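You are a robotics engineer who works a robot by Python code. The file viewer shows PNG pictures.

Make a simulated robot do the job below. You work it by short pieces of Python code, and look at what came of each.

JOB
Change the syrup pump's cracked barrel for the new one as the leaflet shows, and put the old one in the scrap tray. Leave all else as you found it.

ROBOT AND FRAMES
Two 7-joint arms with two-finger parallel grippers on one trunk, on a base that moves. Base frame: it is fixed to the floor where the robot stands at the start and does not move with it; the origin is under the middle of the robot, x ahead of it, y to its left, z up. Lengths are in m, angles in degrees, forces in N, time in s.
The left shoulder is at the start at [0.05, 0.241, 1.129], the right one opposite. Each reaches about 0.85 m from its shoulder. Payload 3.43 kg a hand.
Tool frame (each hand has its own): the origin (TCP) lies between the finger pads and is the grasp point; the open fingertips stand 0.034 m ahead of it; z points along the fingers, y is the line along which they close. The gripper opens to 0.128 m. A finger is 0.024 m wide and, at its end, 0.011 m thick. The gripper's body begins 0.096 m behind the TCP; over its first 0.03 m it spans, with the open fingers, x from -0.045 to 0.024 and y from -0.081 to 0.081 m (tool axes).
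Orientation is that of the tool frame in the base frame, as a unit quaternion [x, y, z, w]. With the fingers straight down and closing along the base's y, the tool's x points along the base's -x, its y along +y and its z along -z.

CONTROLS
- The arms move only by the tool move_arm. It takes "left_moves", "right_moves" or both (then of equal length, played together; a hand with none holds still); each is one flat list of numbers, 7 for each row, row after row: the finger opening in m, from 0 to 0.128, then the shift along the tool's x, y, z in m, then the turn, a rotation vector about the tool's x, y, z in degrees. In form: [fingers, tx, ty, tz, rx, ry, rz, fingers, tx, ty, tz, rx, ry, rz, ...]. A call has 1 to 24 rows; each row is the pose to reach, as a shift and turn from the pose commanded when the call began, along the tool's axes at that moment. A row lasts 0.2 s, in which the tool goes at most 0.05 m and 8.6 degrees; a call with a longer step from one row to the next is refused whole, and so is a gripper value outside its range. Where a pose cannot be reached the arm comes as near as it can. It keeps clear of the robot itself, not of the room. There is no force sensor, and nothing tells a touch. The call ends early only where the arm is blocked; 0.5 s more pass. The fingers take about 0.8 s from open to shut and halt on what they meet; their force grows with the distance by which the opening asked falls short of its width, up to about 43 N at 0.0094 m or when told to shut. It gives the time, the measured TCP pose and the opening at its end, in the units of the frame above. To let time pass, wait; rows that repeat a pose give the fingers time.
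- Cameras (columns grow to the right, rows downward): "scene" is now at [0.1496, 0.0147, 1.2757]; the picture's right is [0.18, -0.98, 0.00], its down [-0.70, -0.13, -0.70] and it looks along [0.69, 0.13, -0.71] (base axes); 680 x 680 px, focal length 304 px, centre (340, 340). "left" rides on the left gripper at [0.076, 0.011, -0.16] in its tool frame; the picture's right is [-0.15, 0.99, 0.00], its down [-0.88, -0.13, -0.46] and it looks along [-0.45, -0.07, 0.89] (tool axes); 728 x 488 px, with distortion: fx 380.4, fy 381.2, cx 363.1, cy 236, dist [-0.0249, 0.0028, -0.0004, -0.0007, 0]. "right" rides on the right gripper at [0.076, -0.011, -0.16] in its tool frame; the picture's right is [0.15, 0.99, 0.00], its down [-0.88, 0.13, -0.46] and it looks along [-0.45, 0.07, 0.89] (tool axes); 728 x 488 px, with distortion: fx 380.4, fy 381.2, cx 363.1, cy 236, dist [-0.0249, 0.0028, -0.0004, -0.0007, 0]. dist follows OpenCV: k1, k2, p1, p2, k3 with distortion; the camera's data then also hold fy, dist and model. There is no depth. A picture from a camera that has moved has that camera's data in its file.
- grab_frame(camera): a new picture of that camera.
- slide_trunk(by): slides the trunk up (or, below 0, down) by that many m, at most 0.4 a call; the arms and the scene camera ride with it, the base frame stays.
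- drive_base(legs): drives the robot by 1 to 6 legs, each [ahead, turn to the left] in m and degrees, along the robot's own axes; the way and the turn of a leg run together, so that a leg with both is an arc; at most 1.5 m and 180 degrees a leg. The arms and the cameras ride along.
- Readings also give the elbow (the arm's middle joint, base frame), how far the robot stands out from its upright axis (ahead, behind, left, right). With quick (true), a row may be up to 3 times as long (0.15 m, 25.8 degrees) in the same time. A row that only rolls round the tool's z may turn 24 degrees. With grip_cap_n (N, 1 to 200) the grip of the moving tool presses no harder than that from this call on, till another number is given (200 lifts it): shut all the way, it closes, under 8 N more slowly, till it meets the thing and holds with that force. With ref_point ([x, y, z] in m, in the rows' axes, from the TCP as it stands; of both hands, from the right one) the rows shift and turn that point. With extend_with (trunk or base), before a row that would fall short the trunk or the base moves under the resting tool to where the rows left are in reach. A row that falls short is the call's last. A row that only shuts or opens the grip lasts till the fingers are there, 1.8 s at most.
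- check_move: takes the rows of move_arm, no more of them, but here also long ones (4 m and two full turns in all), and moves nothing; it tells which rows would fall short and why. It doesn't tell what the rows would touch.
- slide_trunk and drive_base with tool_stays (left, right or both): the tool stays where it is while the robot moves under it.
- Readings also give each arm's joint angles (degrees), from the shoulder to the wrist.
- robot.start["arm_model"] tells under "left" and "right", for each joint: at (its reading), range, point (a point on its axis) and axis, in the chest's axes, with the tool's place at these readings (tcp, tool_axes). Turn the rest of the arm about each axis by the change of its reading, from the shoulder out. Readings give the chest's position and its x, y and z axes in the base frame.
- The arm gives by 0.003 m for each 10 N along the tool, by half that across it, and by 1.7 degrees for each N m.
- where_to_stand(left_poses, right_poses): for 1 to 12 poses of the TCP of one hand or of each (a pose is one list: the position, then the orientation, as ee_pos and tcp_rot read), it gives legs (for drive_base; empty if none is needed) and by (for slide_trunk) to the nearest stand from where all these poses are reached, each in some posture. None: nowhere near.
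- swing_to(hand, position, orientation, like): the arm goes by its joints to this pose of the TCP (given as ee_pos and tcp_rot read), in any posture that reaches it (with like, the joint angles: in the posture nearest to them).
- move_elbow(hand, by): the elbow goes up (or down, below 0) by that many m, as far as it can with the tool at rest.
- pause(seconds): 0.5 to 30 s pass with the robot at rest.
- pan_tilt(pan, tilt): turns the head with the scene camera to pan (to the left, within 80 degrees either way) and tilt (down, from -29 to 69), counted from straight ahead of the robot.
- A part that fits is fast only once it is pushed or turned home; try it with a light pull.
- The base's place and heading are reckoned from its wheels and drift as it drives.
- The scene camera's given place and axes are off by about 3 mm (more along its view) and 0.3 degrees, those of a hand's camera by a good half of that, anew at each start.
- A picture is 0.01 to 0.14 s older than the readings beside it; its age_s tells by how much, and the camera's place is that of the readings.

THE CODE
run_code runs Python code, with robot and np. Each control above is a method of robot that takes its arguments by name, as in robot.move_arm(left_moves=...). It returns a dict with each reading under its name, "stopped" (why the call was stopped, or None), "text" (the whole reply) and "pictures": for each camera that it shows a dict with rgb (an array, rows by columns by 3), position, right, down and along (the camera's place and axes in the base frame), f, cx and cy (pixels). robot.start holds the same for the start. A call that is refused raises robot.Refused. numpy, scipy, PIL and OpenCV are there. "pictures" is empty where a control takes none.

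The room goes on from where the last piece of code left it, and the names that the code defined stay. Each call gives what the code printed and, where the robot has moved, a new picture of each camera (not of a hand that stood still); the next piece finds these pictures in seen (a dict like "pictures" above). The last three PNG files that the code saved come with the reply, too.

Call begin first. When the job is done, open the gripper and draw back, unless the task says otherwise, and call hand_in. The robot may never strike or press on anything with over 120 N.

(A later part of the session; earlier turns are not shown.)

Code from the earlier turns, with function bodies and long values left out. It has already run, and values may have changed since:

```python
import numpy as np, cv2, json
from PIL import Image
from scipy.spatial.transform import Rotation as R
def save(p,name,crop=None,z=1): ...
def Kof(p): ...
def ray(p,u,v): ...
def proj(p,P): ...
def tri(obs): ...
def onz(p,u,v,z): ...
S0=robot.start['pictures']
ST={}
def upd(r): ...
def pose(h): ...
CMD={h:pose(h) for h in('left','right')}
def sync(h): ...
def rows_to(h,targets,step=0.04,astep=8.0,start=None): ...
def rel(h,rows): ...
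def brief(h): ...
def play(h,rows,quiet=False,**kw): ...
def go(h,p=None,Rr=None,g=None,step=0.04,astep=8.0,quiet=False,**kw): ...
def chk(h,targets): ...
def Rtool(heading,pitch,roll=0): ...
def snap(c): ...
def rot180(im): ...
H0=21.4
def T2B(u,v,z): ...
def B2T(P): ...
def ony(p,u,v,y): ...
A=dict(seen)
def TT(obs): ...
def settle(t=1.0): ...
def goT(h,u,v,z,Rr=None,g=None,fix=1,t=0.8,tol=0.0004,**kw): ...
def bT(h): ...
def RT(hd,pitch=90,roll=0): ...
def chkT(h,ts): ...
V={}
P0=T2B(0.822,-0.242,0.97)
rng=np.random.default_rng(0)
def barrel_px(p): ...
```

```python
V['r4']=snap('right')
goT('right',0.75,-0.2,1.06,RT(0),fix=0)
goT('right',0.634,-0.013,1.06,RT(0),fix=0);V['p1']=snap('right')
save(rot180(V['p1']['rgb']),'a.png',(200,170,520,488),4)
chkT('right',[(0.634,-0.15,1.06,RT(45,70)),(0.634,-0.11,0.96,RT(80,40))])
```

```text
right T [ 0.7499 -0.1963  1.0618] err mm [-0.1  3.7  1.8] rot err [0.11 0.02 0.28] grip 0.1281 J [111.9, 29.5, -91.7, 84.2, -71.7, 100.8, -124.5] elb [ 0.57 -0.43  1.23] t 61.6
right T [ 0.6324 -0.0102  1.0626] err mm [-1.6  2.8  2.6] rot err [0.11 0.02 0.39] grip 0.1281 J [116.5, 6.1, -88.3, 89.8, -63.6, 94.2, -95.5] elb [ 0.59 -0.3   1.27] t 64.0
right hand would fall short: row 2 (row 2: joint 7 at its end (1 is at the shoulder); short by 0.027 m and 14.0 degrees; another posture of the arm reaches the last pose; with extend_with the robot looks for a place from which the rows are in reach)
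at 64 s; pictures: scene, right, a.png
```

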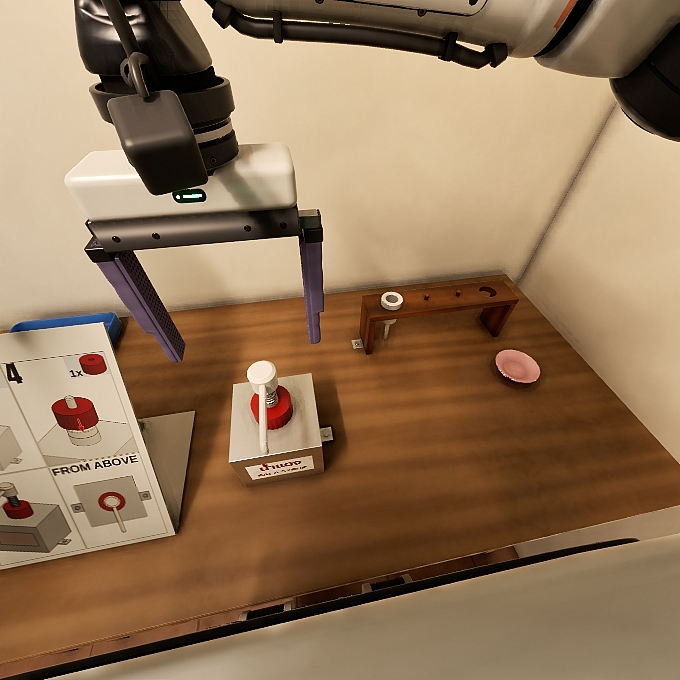

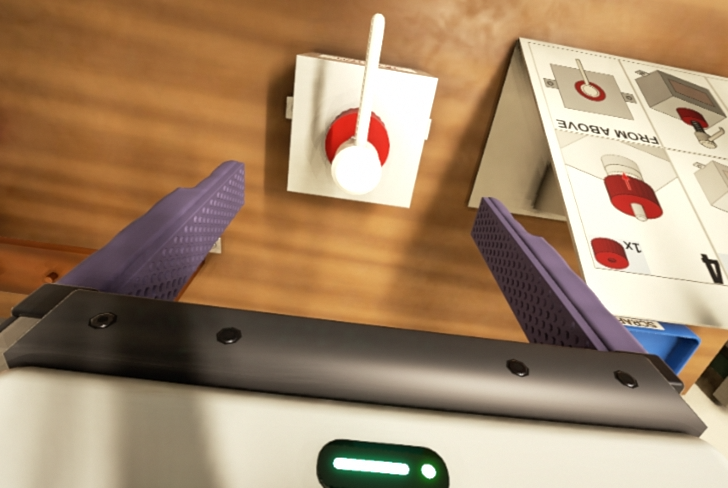

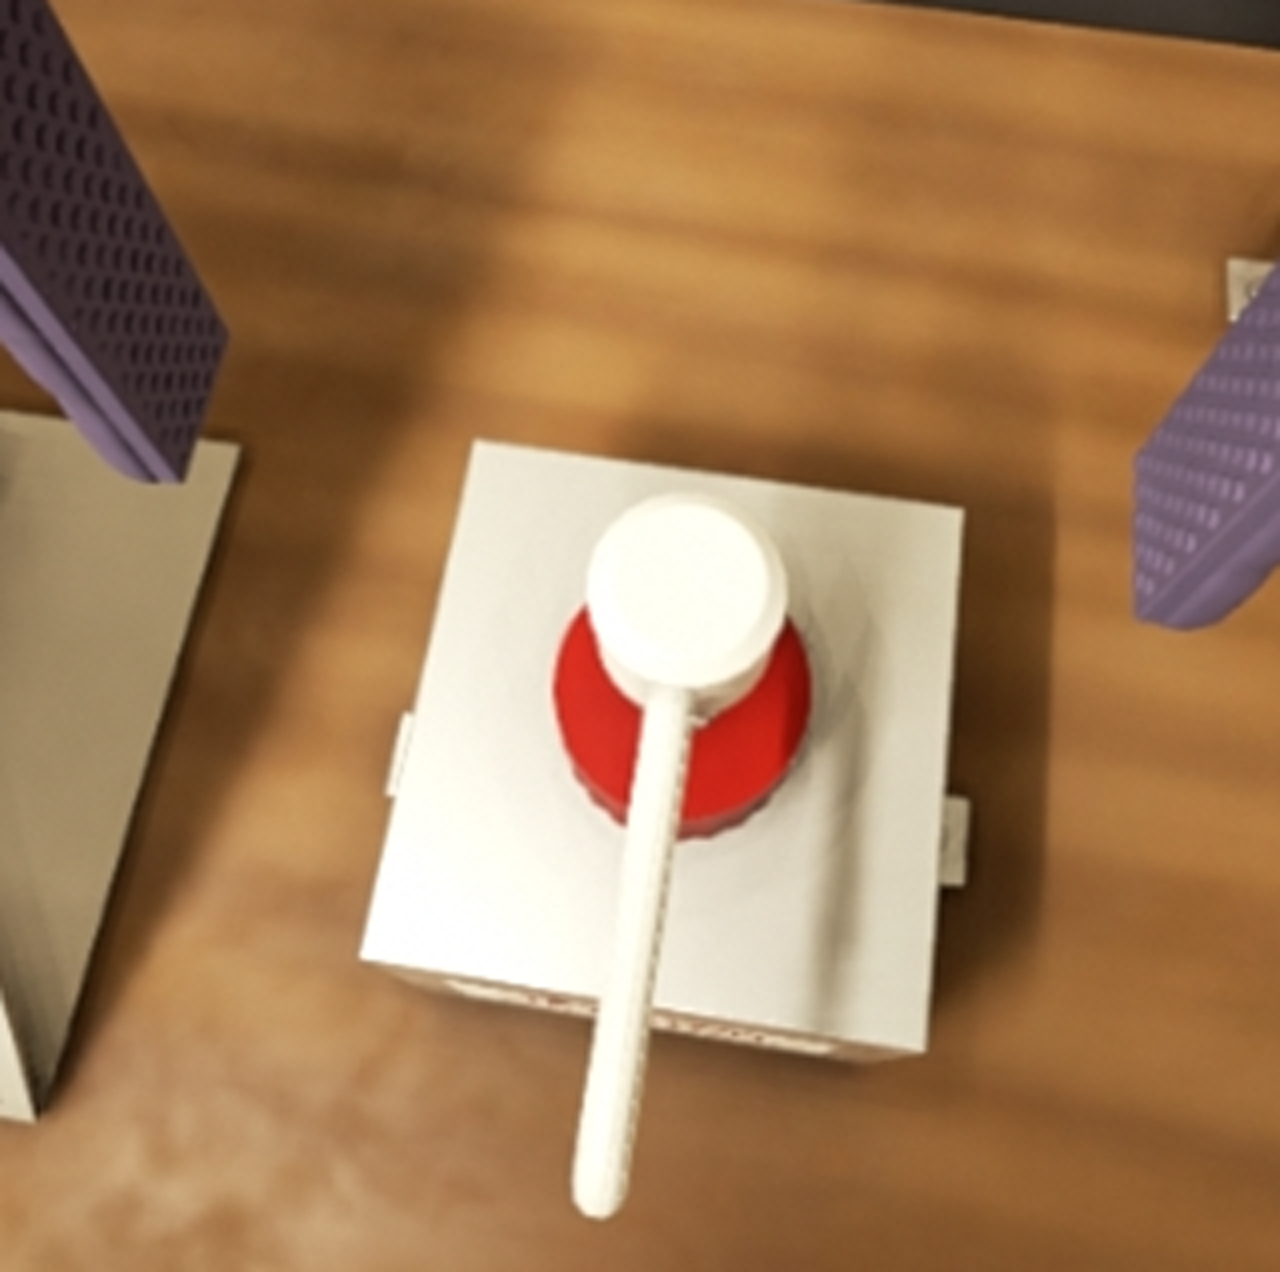

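```python
chkT('right',[(0.62,-0.15,1.06,RT(30,75)),(0.60,-0.10,0.97,RT(60,48))])
chkT('right',[(0.62,-0.15,1.06,RT(30,75)),(0.59,-0.09,0.97,RT(50,48))])
bT('left')
for t in [(0.54,0.10,0.99,RT(-55,55)),(0.53,0.12,0.99,RT(-70,50)),(0.50,0.12,0.96,RT(-60,45)),(0.52,0.14,1.0,RT(-50,60))]:
    chkT('left',[(0.52,0.25,1.12,RT(-20,75)),t])
```

```text
right hand would fall short: row 2 (row 2: joint 4 at its end (1 is at the shoulder); short by 0.015 m and 5.0 degrees; the last pose is in reach with the trunk moved by -0.05 m; with extend_with the robot looks for a place from which the rows are in reach)
right hand would fall short: row 2 (row 2: joint 4 at its end (1 is at the shoulder); short by 0.037 m and 11.0 degrees; the last pose is in reach with the trunk moved by -0.1 m; with extend_with the robot looks for a place from which the rows are in reach)
left T [0.5967 0.3078 1.15  ] err mm [ 0.1  0.3 -1.2] rot err [0. 0. 0.] grip 0.1281 J [-8.1, 115.2, 43.9, 109.7, 123.5, -107.0, 47.1] elb [0.35 0.47 1.27] t 64.0
left hand would fall short: row 2 (row 2: joint 4 at its end (1 is at the shoulder); short by 0.138 m and 28.0 degrees; the last pose is in reach with the trunk moved by -0.15 m; with extend_with the robot looks for a place from which the rows are in reach)
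left hand would fall short: row 2 (row 2: joint 4 at its end (1 is at the shoulder); short by 0.121 m and 37.0 degrees; the last pose is in reach with the trunk moved by -0.1 m; with extend_with the robot looks for a place from which the rows are in reach)
left hand would fall short: row 2 (row 2: joint 4 at its end (1 is at the shoulder); short by 0.161 m and 38.0 degrees; the last pose is in reach with the trunk moved by -0.2 m; with extend_with the robot looks for a place from which the rows are in reach)
left hand would fall short: row 2 (row 2: joint 4 at its end (1 is at the shoulder); short by 0.109 m and 23.0 degrees; the last pose is in reach with the trunk moved by -0.15 m; with extend_with the robot looks for a place from which the rows are in reach)
at 64 s; pictures: scene
```

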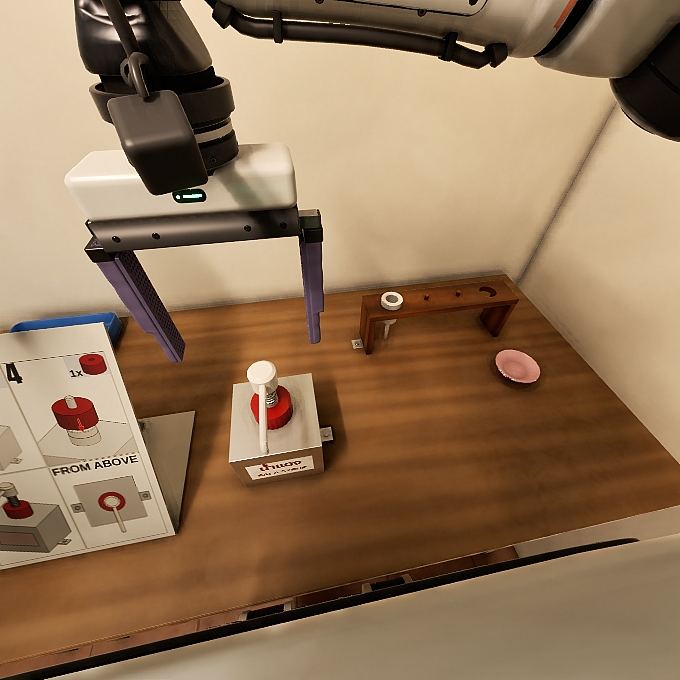

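```python
for t in [(0.62,-0.10,0.97,RT(70,55)),(0.63,-0.10,0.97,RT(75,50)),(0.62,-0.11,0.96,RT(65,55))]:
    chkT('right',[(0.64,-0.15,1.06,RT(30,75)),t])
for t in [(0.56,0.12,1.0,RT(-70,80)),(0.56,0.11,1.0,RT(-80,70)),(0.56,0.10,1.0,RT(-90,60)),(0.55,0.09,0.97,RT(-90,50)),(0.57,0.12,1.02,RT(-60,70))]:
    chkT('left',[(0.56,0.25,1.12,RT(-20,80)),t])
```

```text
every row is in reach
every row is in reach
every row is in reach
every row is in reach
every row is in reach
every row is in reach
every row is in reach
every row is in reach
at 64 s; pictures: scene
```

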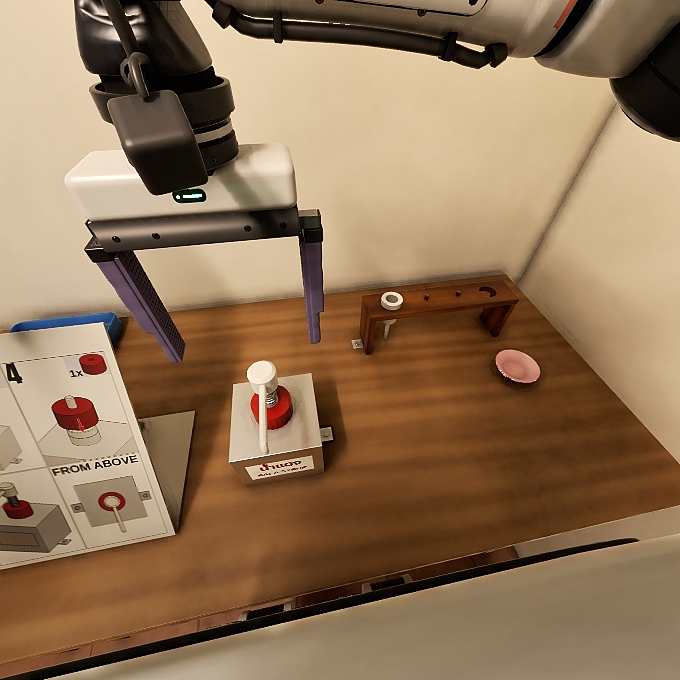

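```python
goT('right',0.64,-0.15,1.06,RT(30,75),fix=0)
goT('right',0.63,-0.105,0.975,RT(75,50),fix=0);V['p2']=snap('right')
save(rot180(V['p2']['rgb']),'a.png',(200,170,520,488),4)
goT('left',0.54,0.25,1.12,RT(-30,80),g=0.0,fix=0)
goT('left',0.535,0.12,1.06,RT(-85,55),fix=0)
V['l1']=snap('left')
save(rot180(V['l1']['rgb']),'b.png',None,2)
```

```text
right T [ 0.6392 -0.1462  1.0632] err mm [-0.8  3.8  3.2] rot err [-0.08  0.05 -0.13] grip 0.1281 J [114.1, 38.3, -82.8, 120.0, -74.5, 90.2, -126.2] elb [ 0.54 -0.47  1.23] t 66.2
right T [ 0.628  -0.1037  0.982 ] err mm [-2.   1.3  7. ] rot err [-1.63  0.68 -2.58] grip 0.1281 J [83.1, 53.2, -74.4, 132.5, -90.1, 61.9, -172.7] elb [ 0.51 -0.53  1.11] t 68.8
left T [0.5397 0.2504 1.1204] err mm [-0.3  0.4  0.4] rot err [ 0.29 -0.15 -0.13] grip 0.0002 J [-3.7, 105.0, 49.2, 128.6, 128.3, -103.0, 23.5] elb [0.33 0.49 1.22] t 71.4
left T [0.5346 0.1197 1.0602] err mm [-0.4 -0.3  0.2] rot err [-0.    0.    0.25] grip 0.0002 J [-20.7, 99.6, 48.9, 139.1, 133.5, -69.5, -28.4] elb [0.35 0.49 1.19] t 74.4
at 74 s; pictures: scene, right, left, a.png, b.png
```

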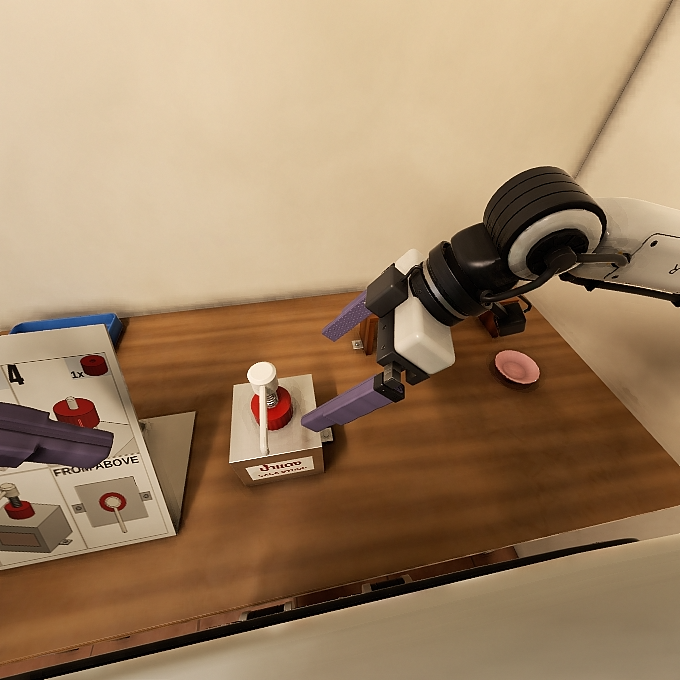

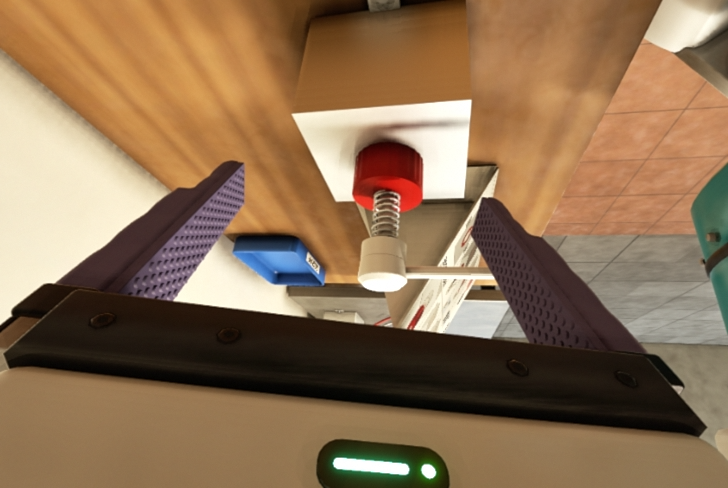

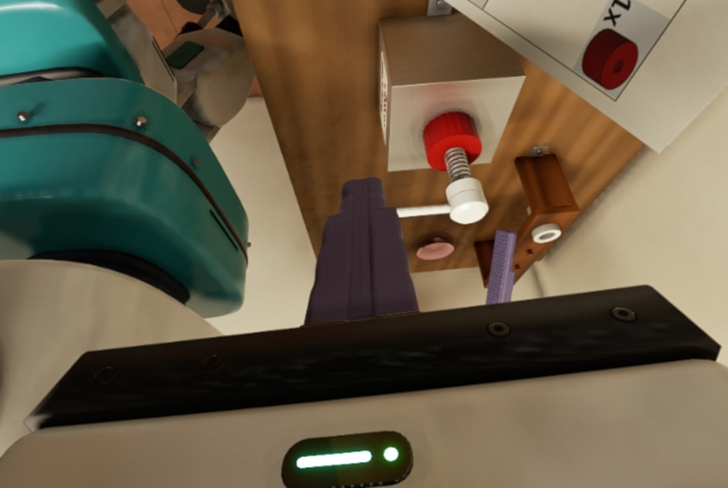

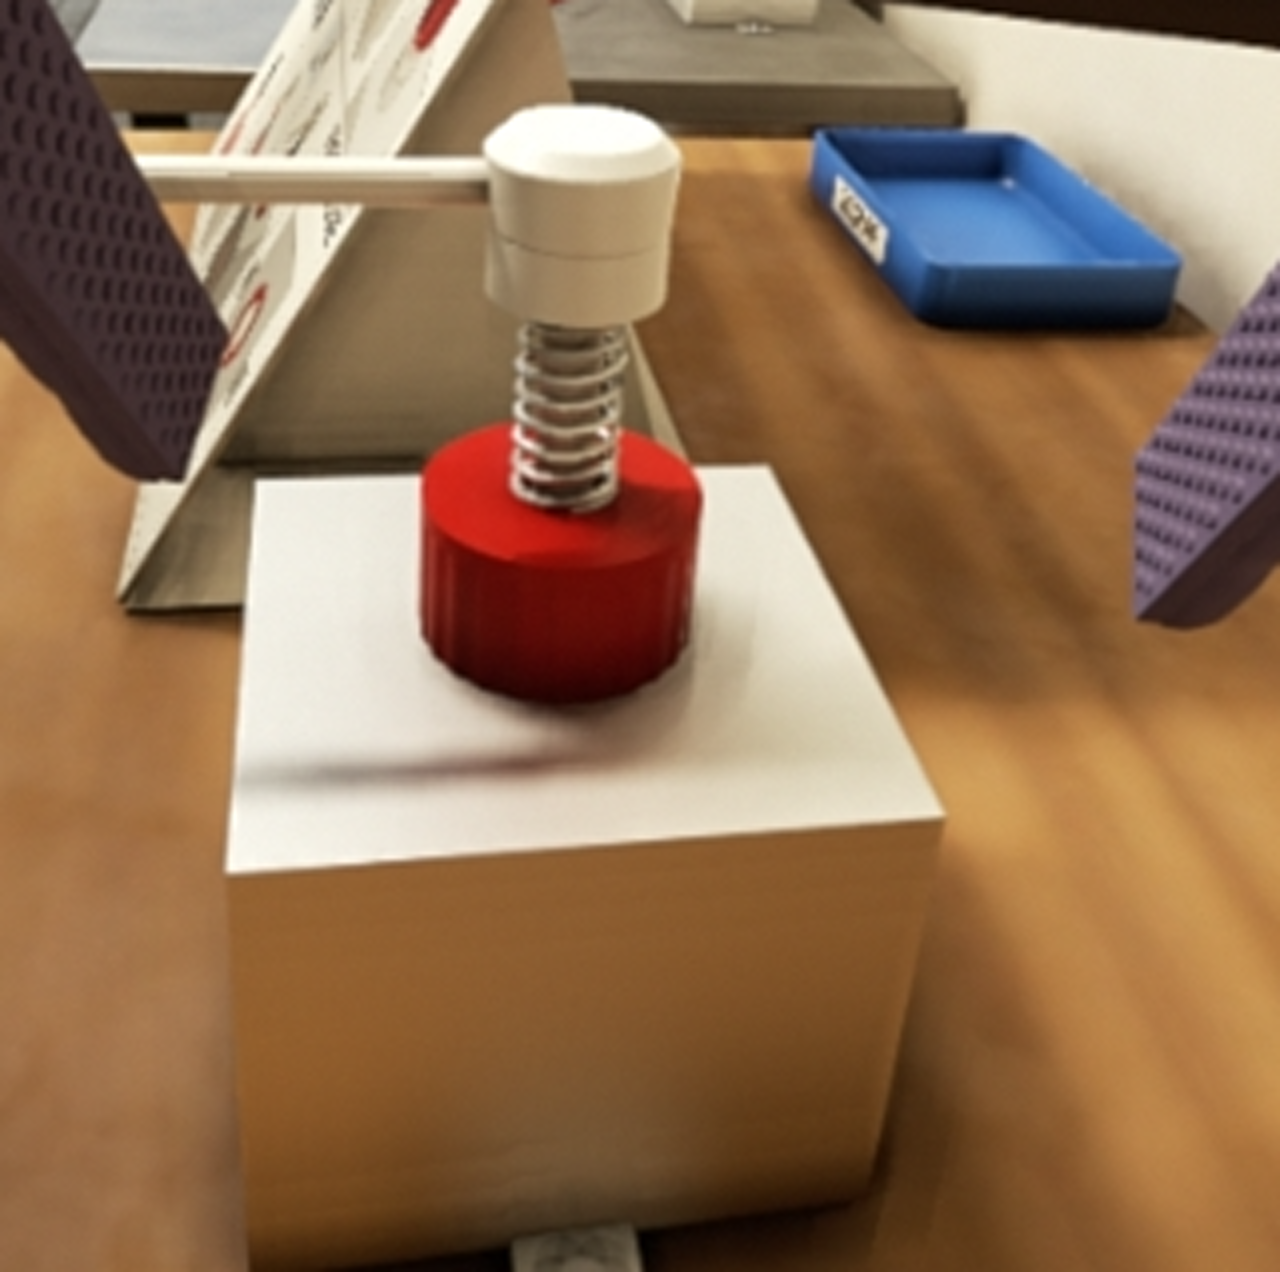

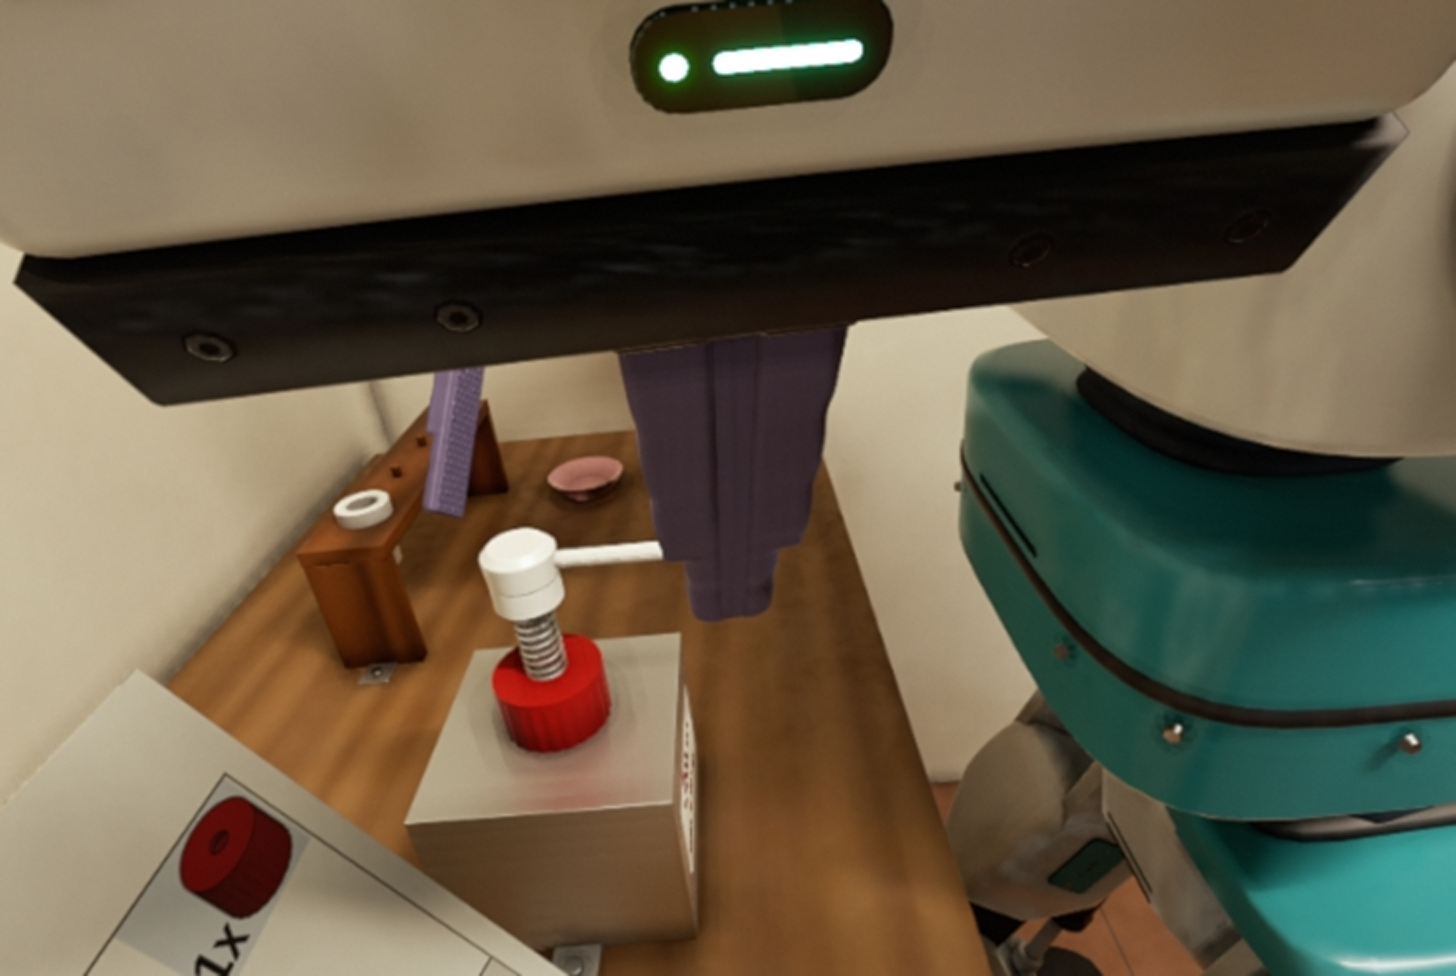

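```python
from scipy.optimize import least_squares
from scipy.ndimage import map_coordinates, gaussian_filter
RZ=R.from_euler('z',H0,degrees=True)
def camT(p):
    # camera in table axes
    q=dict(p)
    for k in('position','right','down','along'): q[k]=RZ.inv().apply(np.array(p[k],float))
    return q
def cmod(c,dt,dr=(0,0,0)):
    q=dict(c);Rr=R.from_rotvec(np.array(dr,float),degrees=True)
    q['position']=c['position']+np.array(dt)
    for k in('right','down','along'): q[k]=Rr.apply(c[k])
    return q
def edges(c,P,Tn,srch=5,minmag=6,sig=0.7):
    im=gaussian_filter(c['rgb'].astype(float),(sig,sig,0))
    a=proj(c,P);b=proj(c,P+Tn*1e-4);t=b-a;t/=np.linalg.norm(t,axis=1)[:,None];n=np.stack([-t[:,1],t[:,0]],1)
    s=np.arange(-srch-1,srch+1.01,0.25)
    out=[];ok=[]
    X=a[:,None,:]+s[None,:,None]*n[:,None,:]
    pr=0
    for o in(-1,0,1):
        Y=X+o*t[:,None,:]
        pr=pr+np.stack([map_coordinates(im[...,k],[Y[...,1],Y[...,0]],order=1,mode='nearest') for k in range(3)],-1)/3
    gm=np.linalg.norm(pr[:,4:]-pr[:,:-4],axis=2);ss=s[2:-2]
    gm=gaussian_filter(gm,(0,1.0))
    i=gm.argmax(1);mg=gm.max(1)
    ok=(mg>minmag)&(i>0)&(i<len(ss)-1)&(a[:,0]>2)&(a[:,1]>2)&(a[:,0]<im.shape[1]-3)&(a[:,1]<im.shape[0]-3)
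    i=np.clip(i,1,len(ss)-2);k=np.arange(len(i));y0,y1,y2=gm[k,i-1],gm[k,i],gm[k,i+1]
    off=ss[i]+0.25*0.5*(y0-y2)/np.where(np.abs(y0-2*y1+y2)>1e-9,y0-2*y1+y2,-1)
    return a+off[:,None]*n,n,ok
BOX=dict(c=np.array([0.634,-0.0125,0.880]),s=0.12,yaw=0.0)
def boxpts(B=None,n=24):
    B=B or BOX;h=B['s']/2;t=np.linspace(-h*0.94,h*0.94,n);P=[];Tn=[]
    for sx in(-1,1):
        P+=[[sx*h,x,0] for x in t];Tn+=[[0,1,0]]*n
        P+=[[x,sx*h,0] for x in t];Tn+=[[1,0,0]]*n
    Ry=R.from_euler('z',B['yaw'],degrees=True)
    return Ry.apply(np.array(P,float))+B['c'],Ry.apply(np.array(Tn,float))
def purple(c,uv,rad=3):
    im=c['rgb'].astype(int);m=((im[...,2]>im[...,1]+4)&(im[...,2]>im[...,0]*0.75)).astype(np.uint8)
    m=cv2.dilate(cv2.morphologyEx(m,cv2.MORPH_OPEN,np.ones((3,3))),np.ones((2*rad+1,2*rad+1)))
    x=np.clip(np.round(uv[:,0]).astype(int),0,m.shape[1]-1);y=np.clip(np.round(uv[:,1]).astype(int),0,m.shape[0]-1)
    return m[y,x]>0
def fitcam(c,P,Tn,rs=0.3,ts=0.004,srchs=(8,4,2),verbose=True):
    x=np.zeros(6)
    for s in srchs:
        q=cmod(c,x[:3],x[3:]);E,n,ok=edges(q,P,Tn,s);ok&=~purple(c,E)
        def f(x): return np.r_[((proj(cmod(c,x[:3],x[3:]),P[ok])-E[ok])*n[ok]).sum(1),x[:3]/ts*0.5,x[3:]/rs*0.5]
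        x=least_squares(f,x,loss='cauchy',f_scale=max(0.4,s/6),x_scale=[1e-3]*3+[0.2]*3).x
    res=f(x)[:-6]
    if verbose: print('fit dt mm',np.round(x[:3]*1000,2),'dr',np.round(x[3:],2),'n',int((abs(res)<0.7).sum()),'/',len(P),'med',round(float(np.median(abs(res))),2))
    return cmod(c,x[:3],x[3:])
def circ(cen,r,a0=0,a1=360,n=48):
    a=np.radians(np.linspace(a0,a1,n));return np.array(cen)+r*np.stack([np.cos(a),np.sin(a),0*a],1),np.stack([-np.sin(a),np.cos(a),0*a],1)
def view(c,name,cen,half=70,z=7,draw=(),flip=True):
    u0,v0=np.round(proj(c,cen)).astype(int) if len(cen)==3 else cen
    hw,hh=(half,half) if np.isscalar(half) else half
    M=np.array([[z,0,-(u0-hw)*z],[0,z,-(v0-hh)*z]],float)
    im=cv2.warpAffine(c['rgb'],M,(int(2*hw*z),int(2*hh*z)),flags=cv2.INTER_CUBIC)
    cols=[(0,255,0),(0,160,255),(255,0,255),(255,255,0),(0,255,255),(255,128,0)]
    for k,P in enumerate(draw):
        for u,v in np.atleast_2d(proj(c,P)):
            cv2.circle(im,(int(round((u-(u0-hw))*z)),int(round((v-(v0-hh))*z))),2,cols[k%6],-1)
    if flip: im=rot180(im)
    if name: Image.fromarray(im).save(name)
    return im
C={}
for k in('p1','p2','l1'):
    C[k]=fitcam(camT(V[k]),*boxpts())
ax=BOX['c'][:2]
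def cz(z,r,**k): return circ([ax[0],ax[1],z],r,**k)[0]
D=[boxpts()[0],cz(0.882,0.025),cz(0.910,0.025),cz(0.950,0.015),cz(0.978,0.015),cz(0.982,0.012)]
view(C['p2'],'a.png',[ax[0],ax[1],0.92],110,6,D);view(C['l1'],'b.png',[ax[0],ax[1],0.92],90,7,D);view(C['p1'],'c.png',[ax[0],ax[1],0.92],90,7,D)
```

```text
fit dt mm [-0.83  0.2   3.46] dr [0.09 0.08 0.11] n 91 / 96 med 0.08
fit dt mm [-1.03 -1.12  1.23] dr [ 0.   -0.16  0.04] n 85 / 96 med 0.09
fit dt mm [-1.1   3.23  2.62] dr [ 0.16 -0.11  0.2 ] n 86 / 96 med 0.07
at 74 s; pictures: a.png, b.png, c.png
```

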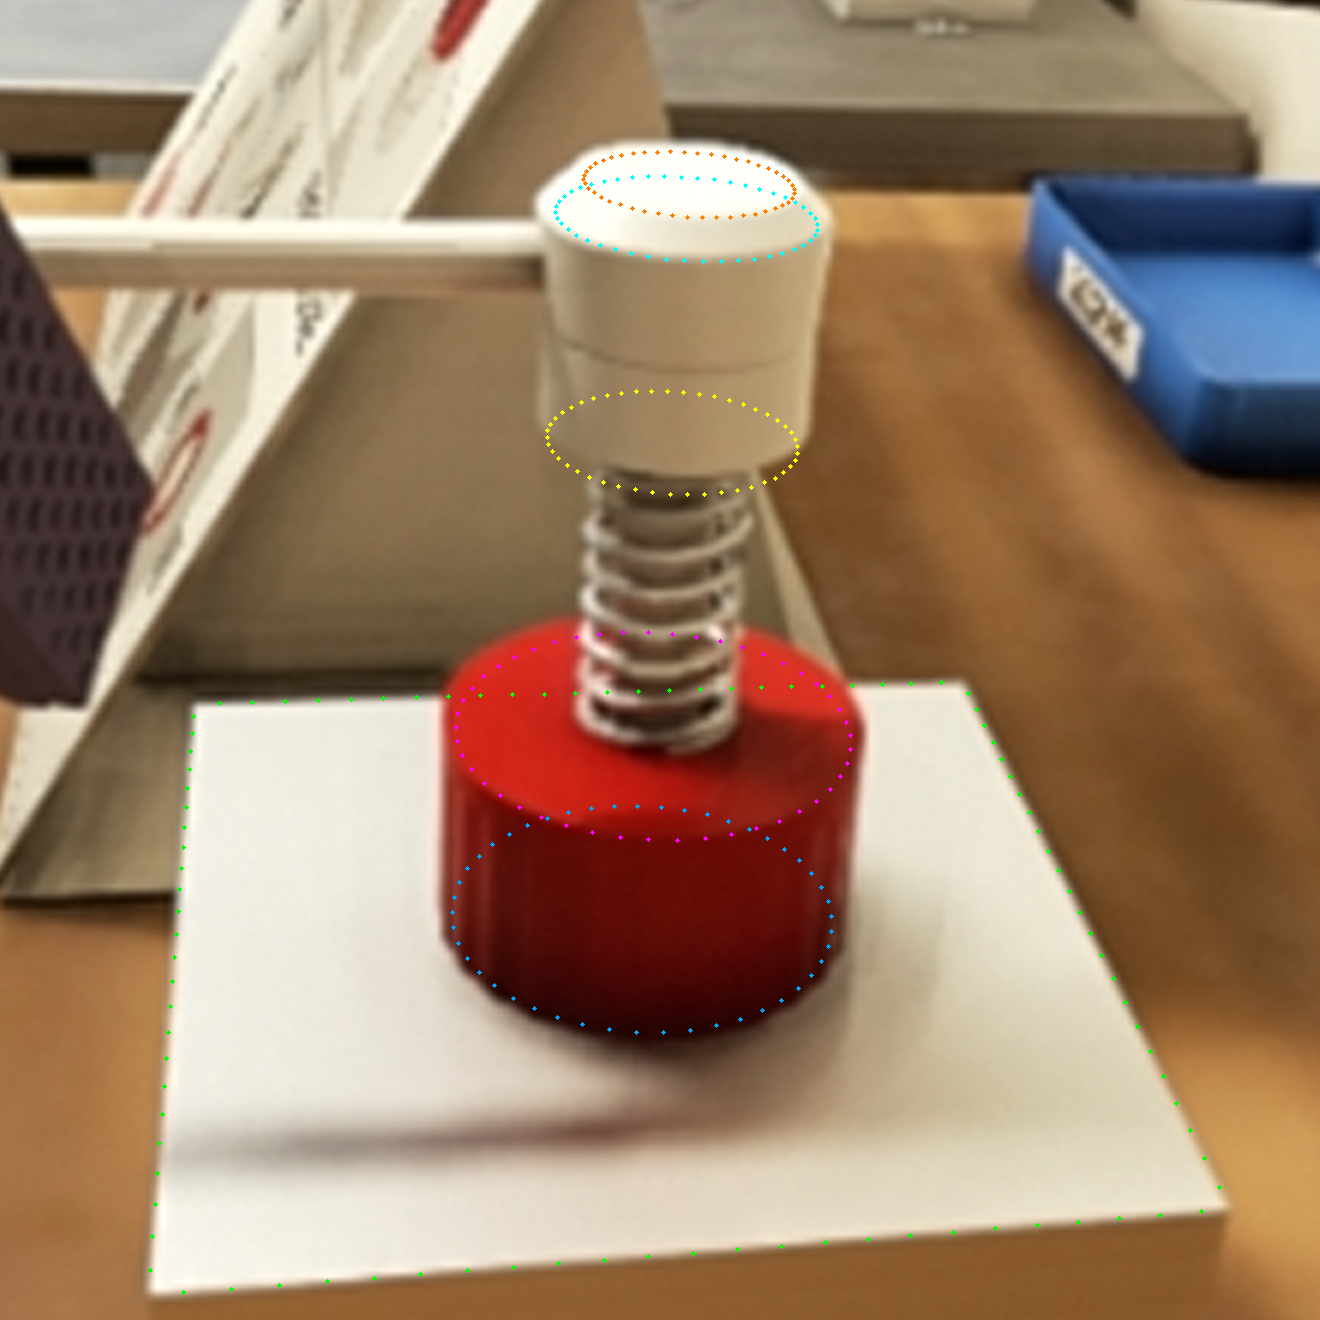

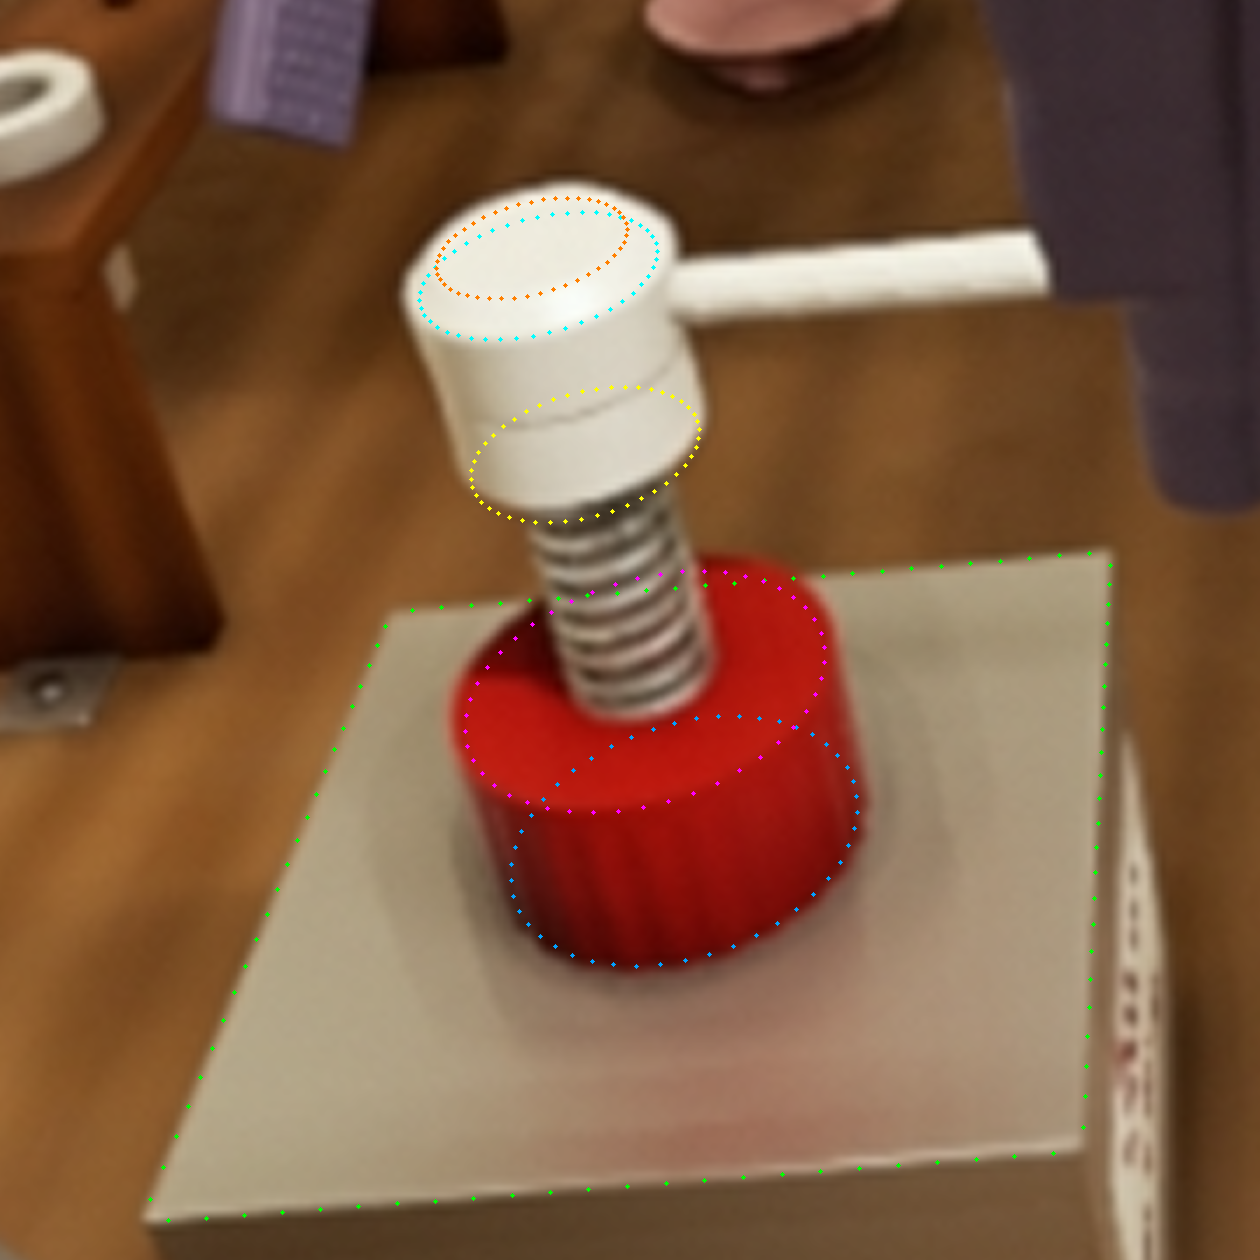

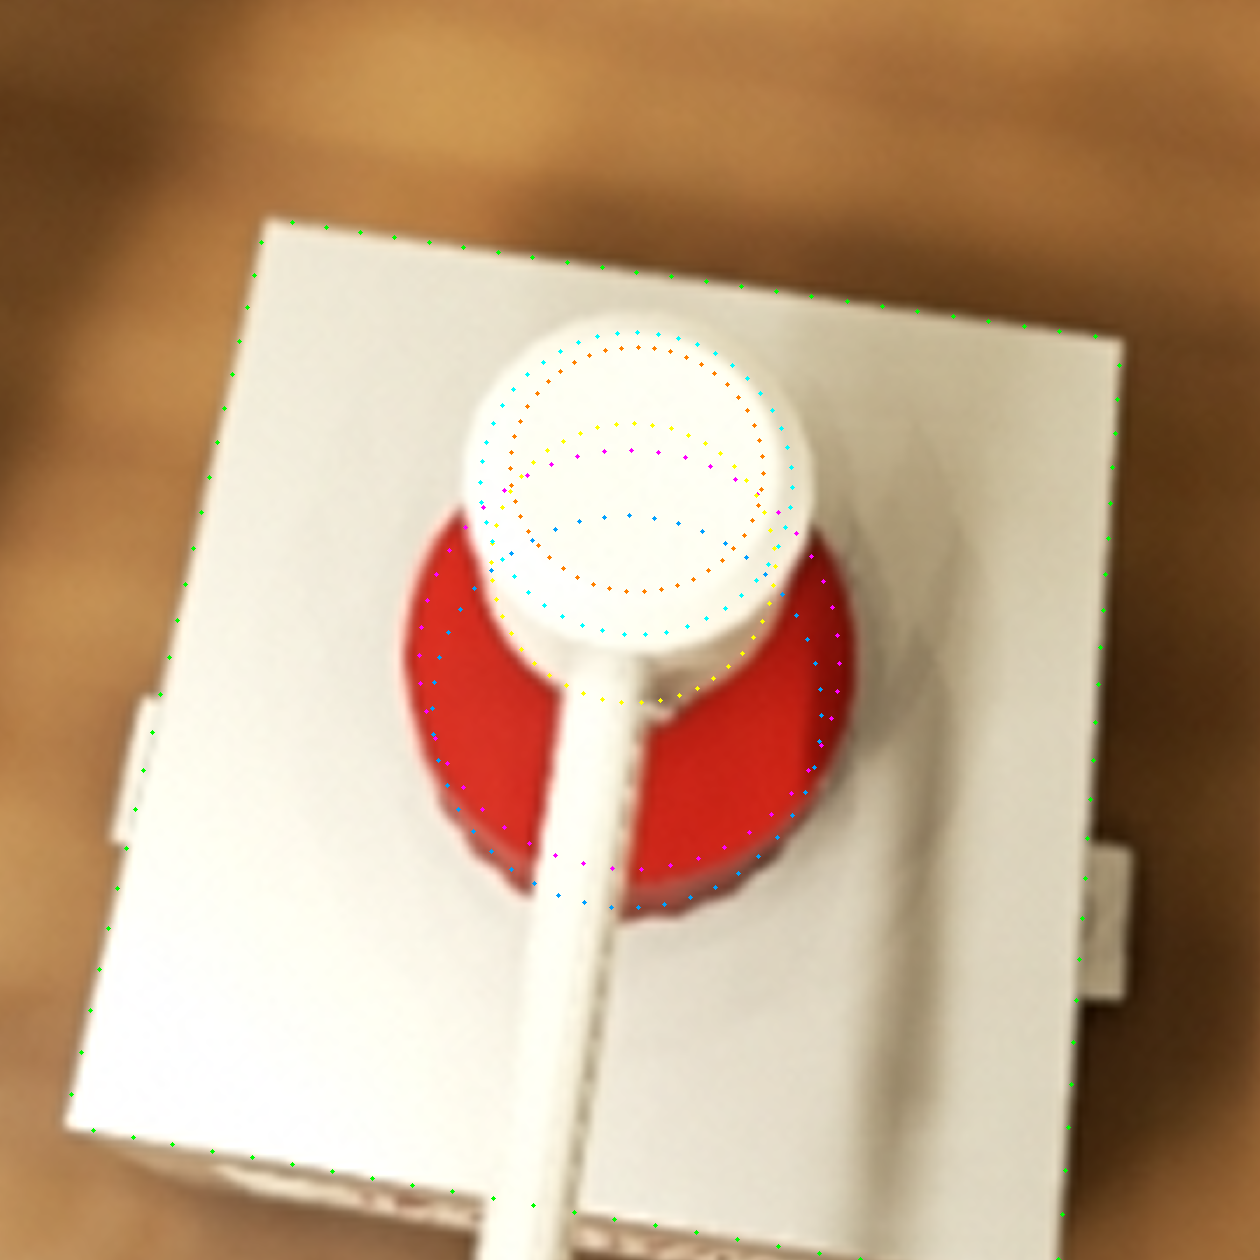

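```python
goT('right',0.64,-0.15,1.06,RT(30,75),fix=0)
goT('right',0.634,-0.0125,1.06,RT(0),fix=0)
def handeye(h,p):
    P,Rr=pose(h);q={}
    q['position']=Rr.inv().apply(p['position']-P)
    for k in('right','down','along'): q[k]=Rr.inv().apply(p[k])
    return q
p=snap('right');print(handeye('right',p))
for h in('left','right'):
    q=S0[h];Rr=R.from_quat([0,1,0,0]);print(h,Rr.inv().apply(q['position']-np.array(robot.start[h+'_ee_pos'])),[Rr.inv().apply(q[k]) for k in('right','down','along')])
def nomHE(h):
    s=1 if h=='right' else -1
    a=np.radians(8.31)*s;b=np.radians(27.13)
    right=np.array([np.sin(a),np.cos(a),0]);hz=np.array([-np.cos(a),np.sin(a),0])
    along=hz*np.sin(b)+np.array([0,0,1])*np.cos(b);down=hz*np.cos(b)-np.array([0,0,1])*np.sin(b)
    return dict(position=np.array([0.0758,-0.0111*s,-0.1605]),right=right,down=down,along=along)
HE={h:nomHE(h) for h in('left','right')};print(HE)
def camTool(h,p):
    q=dict(p);q.update(HE[h]);return q
ct=camTool('right',p)
w=ST['right_grip_width']/2
D=[]
for sy in(-1,1):
    D.append(np.array([[x,sy*w,z] for x in(-0.012,0.012) for z in np.linspace(-0.04,0.034,20)]+[[x,sy*w,0.034] for x in np.linspace(-0.012,0.012,9)]))
view(ct,'a.png',(360,220),(170,90),4.2,D)
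```

```text
right T [ 0.6384 -0.1466  1.0678] err mm [-1.6  3.4  7.8] rot err [-1.51  0.55 -2.83] grip 0.1281 J [109.0, 35.8, -76.2, 118.6, -76.0, 97.0, -122.0] elb [ 0.56 -0.46  1.22] t 77.0
right T [ 0.6388 -0.007   1.0671] err mm [4.8 5.5 7.1] rot err [-1.59  0.4  -2.76] grip 0.1281 J [112.0, 4.1, -83.4, 86.3, -67.5, 100.4, -92.2] elb [ 0.6  -0.29  1.25] t 79.2
{'position': array([ 0.07616936, -0.01045421, -0.16069582]), 'right': array([ 1.44638850e-01,  9.89420039e-01, -6.31942659e-04]), 'down': array([-0.88040386,  0.12835151, -0.45645643]), 'along': array([-0.45157278,  0.06651039,  0.88974208])}
left [ 0.0758  0.0118 -0.1607] [array([-1.446e-01,  9.895e-01,  4.000e-04]), array([-0.8805, -0.1285, -0.4561]), array([-0.4513, -0.0663,  0.8899])]
right [ 0.0768 -0.0108 -0.1613] [array([0.1455, 0.9894, 0.0014]), array([-0.8805,  0.1301, -0.456 ]), array([-0.4513,  0.0652,  0.89  ])]
{'left': {'position': array([ 0.0758,  0.0111, -0.1605]), 'right': array([-0.1445289 ,  0.98950058,  0.        ]), 'down': array([-0.88062995, -0.12862699, -0.45601096]), 'along': array([-0.45122311, -0.06590676,  0.88997416])}, 'right': {'position': array([ 0.0758, -0.0111, -0.1605]), 'right': array([0.1445289 , 0.98950058, 0.        ]), 'down': array([-0.88062995,  0.12862699, -0.45601096]), 'along': array([-0.45122311,  0.06590676,  0.88997416])}}
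at 79 s; pictures: scene, right, a.png
```

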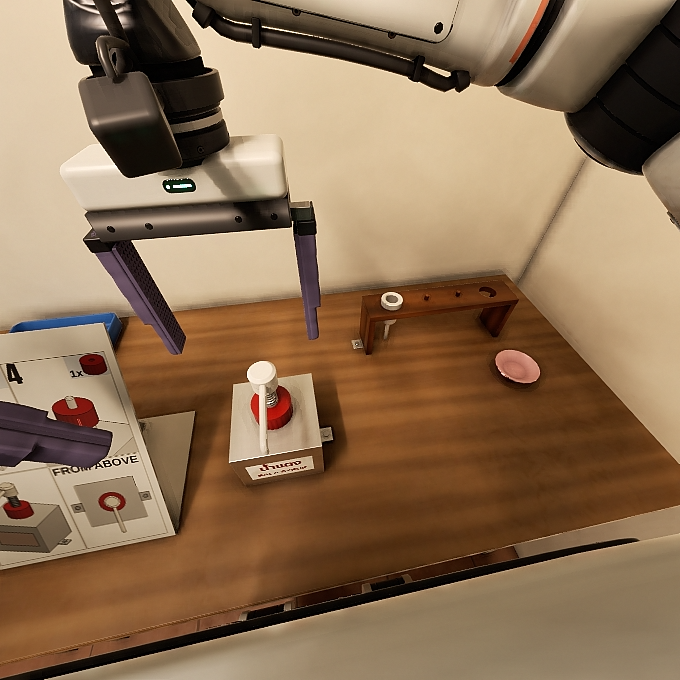

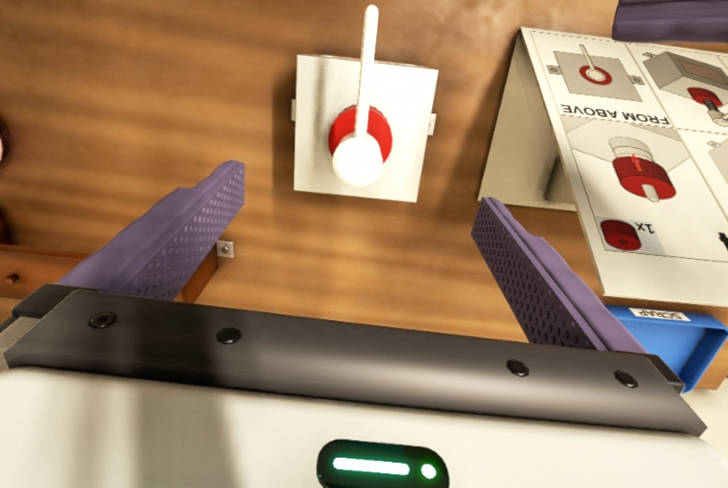

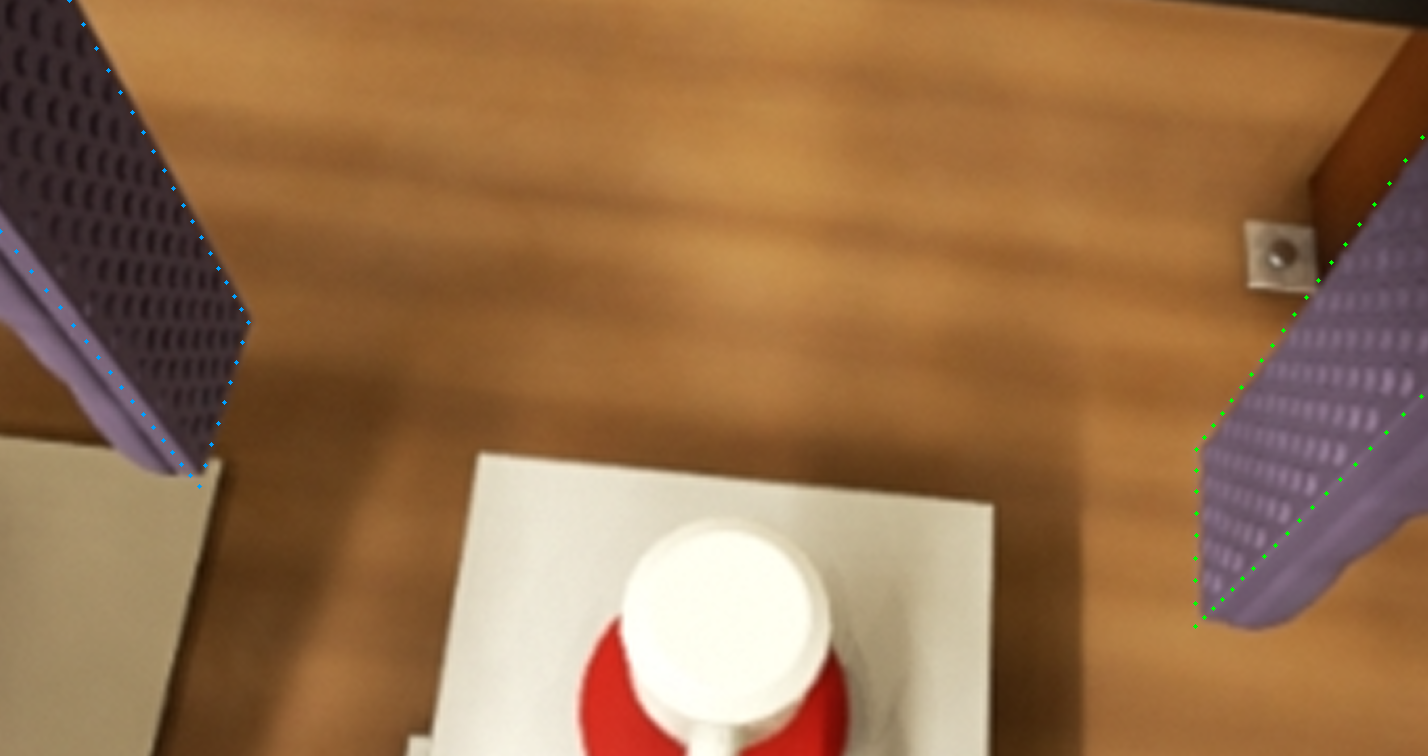

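```python
sync('right')
goT('right',0.634,-0.0125,1.06,RT(0),fix=0)
def fitHE(h,pics):
    x=np.array([0,0,0,0.0113])
    def model(w,hw):
        P=[];Tn=[]
        for sy in(-1,1):
            for z in np.linspace(-0.02,0.032,25): P.append([-hw,sy*w,z]);Tn.append([0,0,1])
            for xx in np.linspace(-0.009,0.009,12): P.append([xx,sy*w,0.034]);Tn.append([1,0,0])
            for z in np.linspace(-0.02,0.030,25): P.append([hw,sy*w,z]);Tn.append([0,0,1])
        return np.array(P,float),np.array(Tn,float)
    for s in(3,2):
        obs=[]
        for p,w in pics:
            c=cmod(camTool(h,p),x[:3]);obs.append(edges(c,*model(w,x[3]),s))
        def f(x):
            o=[]
            for (p,w),(E,n,ok) in zip(pics,obs):
                o.append((((proj(cmod(camTool(h,p),x[:3]),model(w,x[3])[0])-E)*n).sum(1))[ok])
            return np.r_[np.concatenate(o),x[:3]/0.002]
        x=least_squares(f,x,loss='cauchy',f_scale=0.4,x_scale=1e-3).x
    print(np.round(x*1000,2),np.median(abs(f(x))));return x
x=fitHE('right',[(V[k],0.064) for k in('p1','r1','r2','r4')])
HEdt=x[:3]
def unrot(u,v,crop,z): return 727-(crop[0]+u/z),487-(crop[1]+v/z)
cr=(100,170)
c1,c2,c3,c4=[camT(V[k]) for k in('r1','r2','r3','r4')]
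print('FL',tri([(c1,*unrot(511,512,cr,2.6)),(c2,*unrot(9,411,cr,2.6)),(c3,572,236),(c4,436,136)]))
print('BL',tri([(c1,*unrot(555,308,cr,2.6)),(c2,*unrot(100,210,cr,2.6)),(c4,417,225)]))
print('FR',tri([(c2,*unrot(1111,582,cr,2.6)),(c3,104,171)]))
print('peg1',tri([(c1,*unrot(934,455,cr,2.6)),(c2,*unrot(449,355,cr,2.6)),(c3,*unrot(684,176,(0,150),2))]))
print('peg2',tri([(c1,*unrot(1164,488,cr,2.6)),(c2,*unrot(685,389,cr,2.6)),(c3,*unrot(872,199,(0,150),2))]))
```

```text
right T [ 0.6344 -0.0157  1.0597] err mm [ 0.4 -3.2 -0.3] rot err [ 0.09  0.13 -0.2 ] grip 0.1281 J [111.0, 6.7, -82.9, 91.0, -68.6, 98.5, -92.9] elb [ 0.6  -0.31  1.25] t 80.6
[ 0.37  0.58  1.24 11.71] 0.112588425276054
FL (array([ 0.79275702, -0.19463447,  0.885778  ]), [0.001, 0.0015, 0.0009, 0.0013])
BL (array([ 0.85751954, -0.19242245,  0.8819622 ]), [0.001, 0.001, 0.0009])
FR (array([ 0.7937964 , -0.49388626,  0.88537719]), [0.0006, 0.0006])
peg1 (array([ 0.8247223 , -0.31392622,  0.89448044]), [0.0017, 0.0011, 0.0008])
peg2 (array([ 0.82436315, -0.37864467,  0.895302  ]), [0.0018, 0.0014, 0.0008])
at 81 s; pictures: scene, right
```

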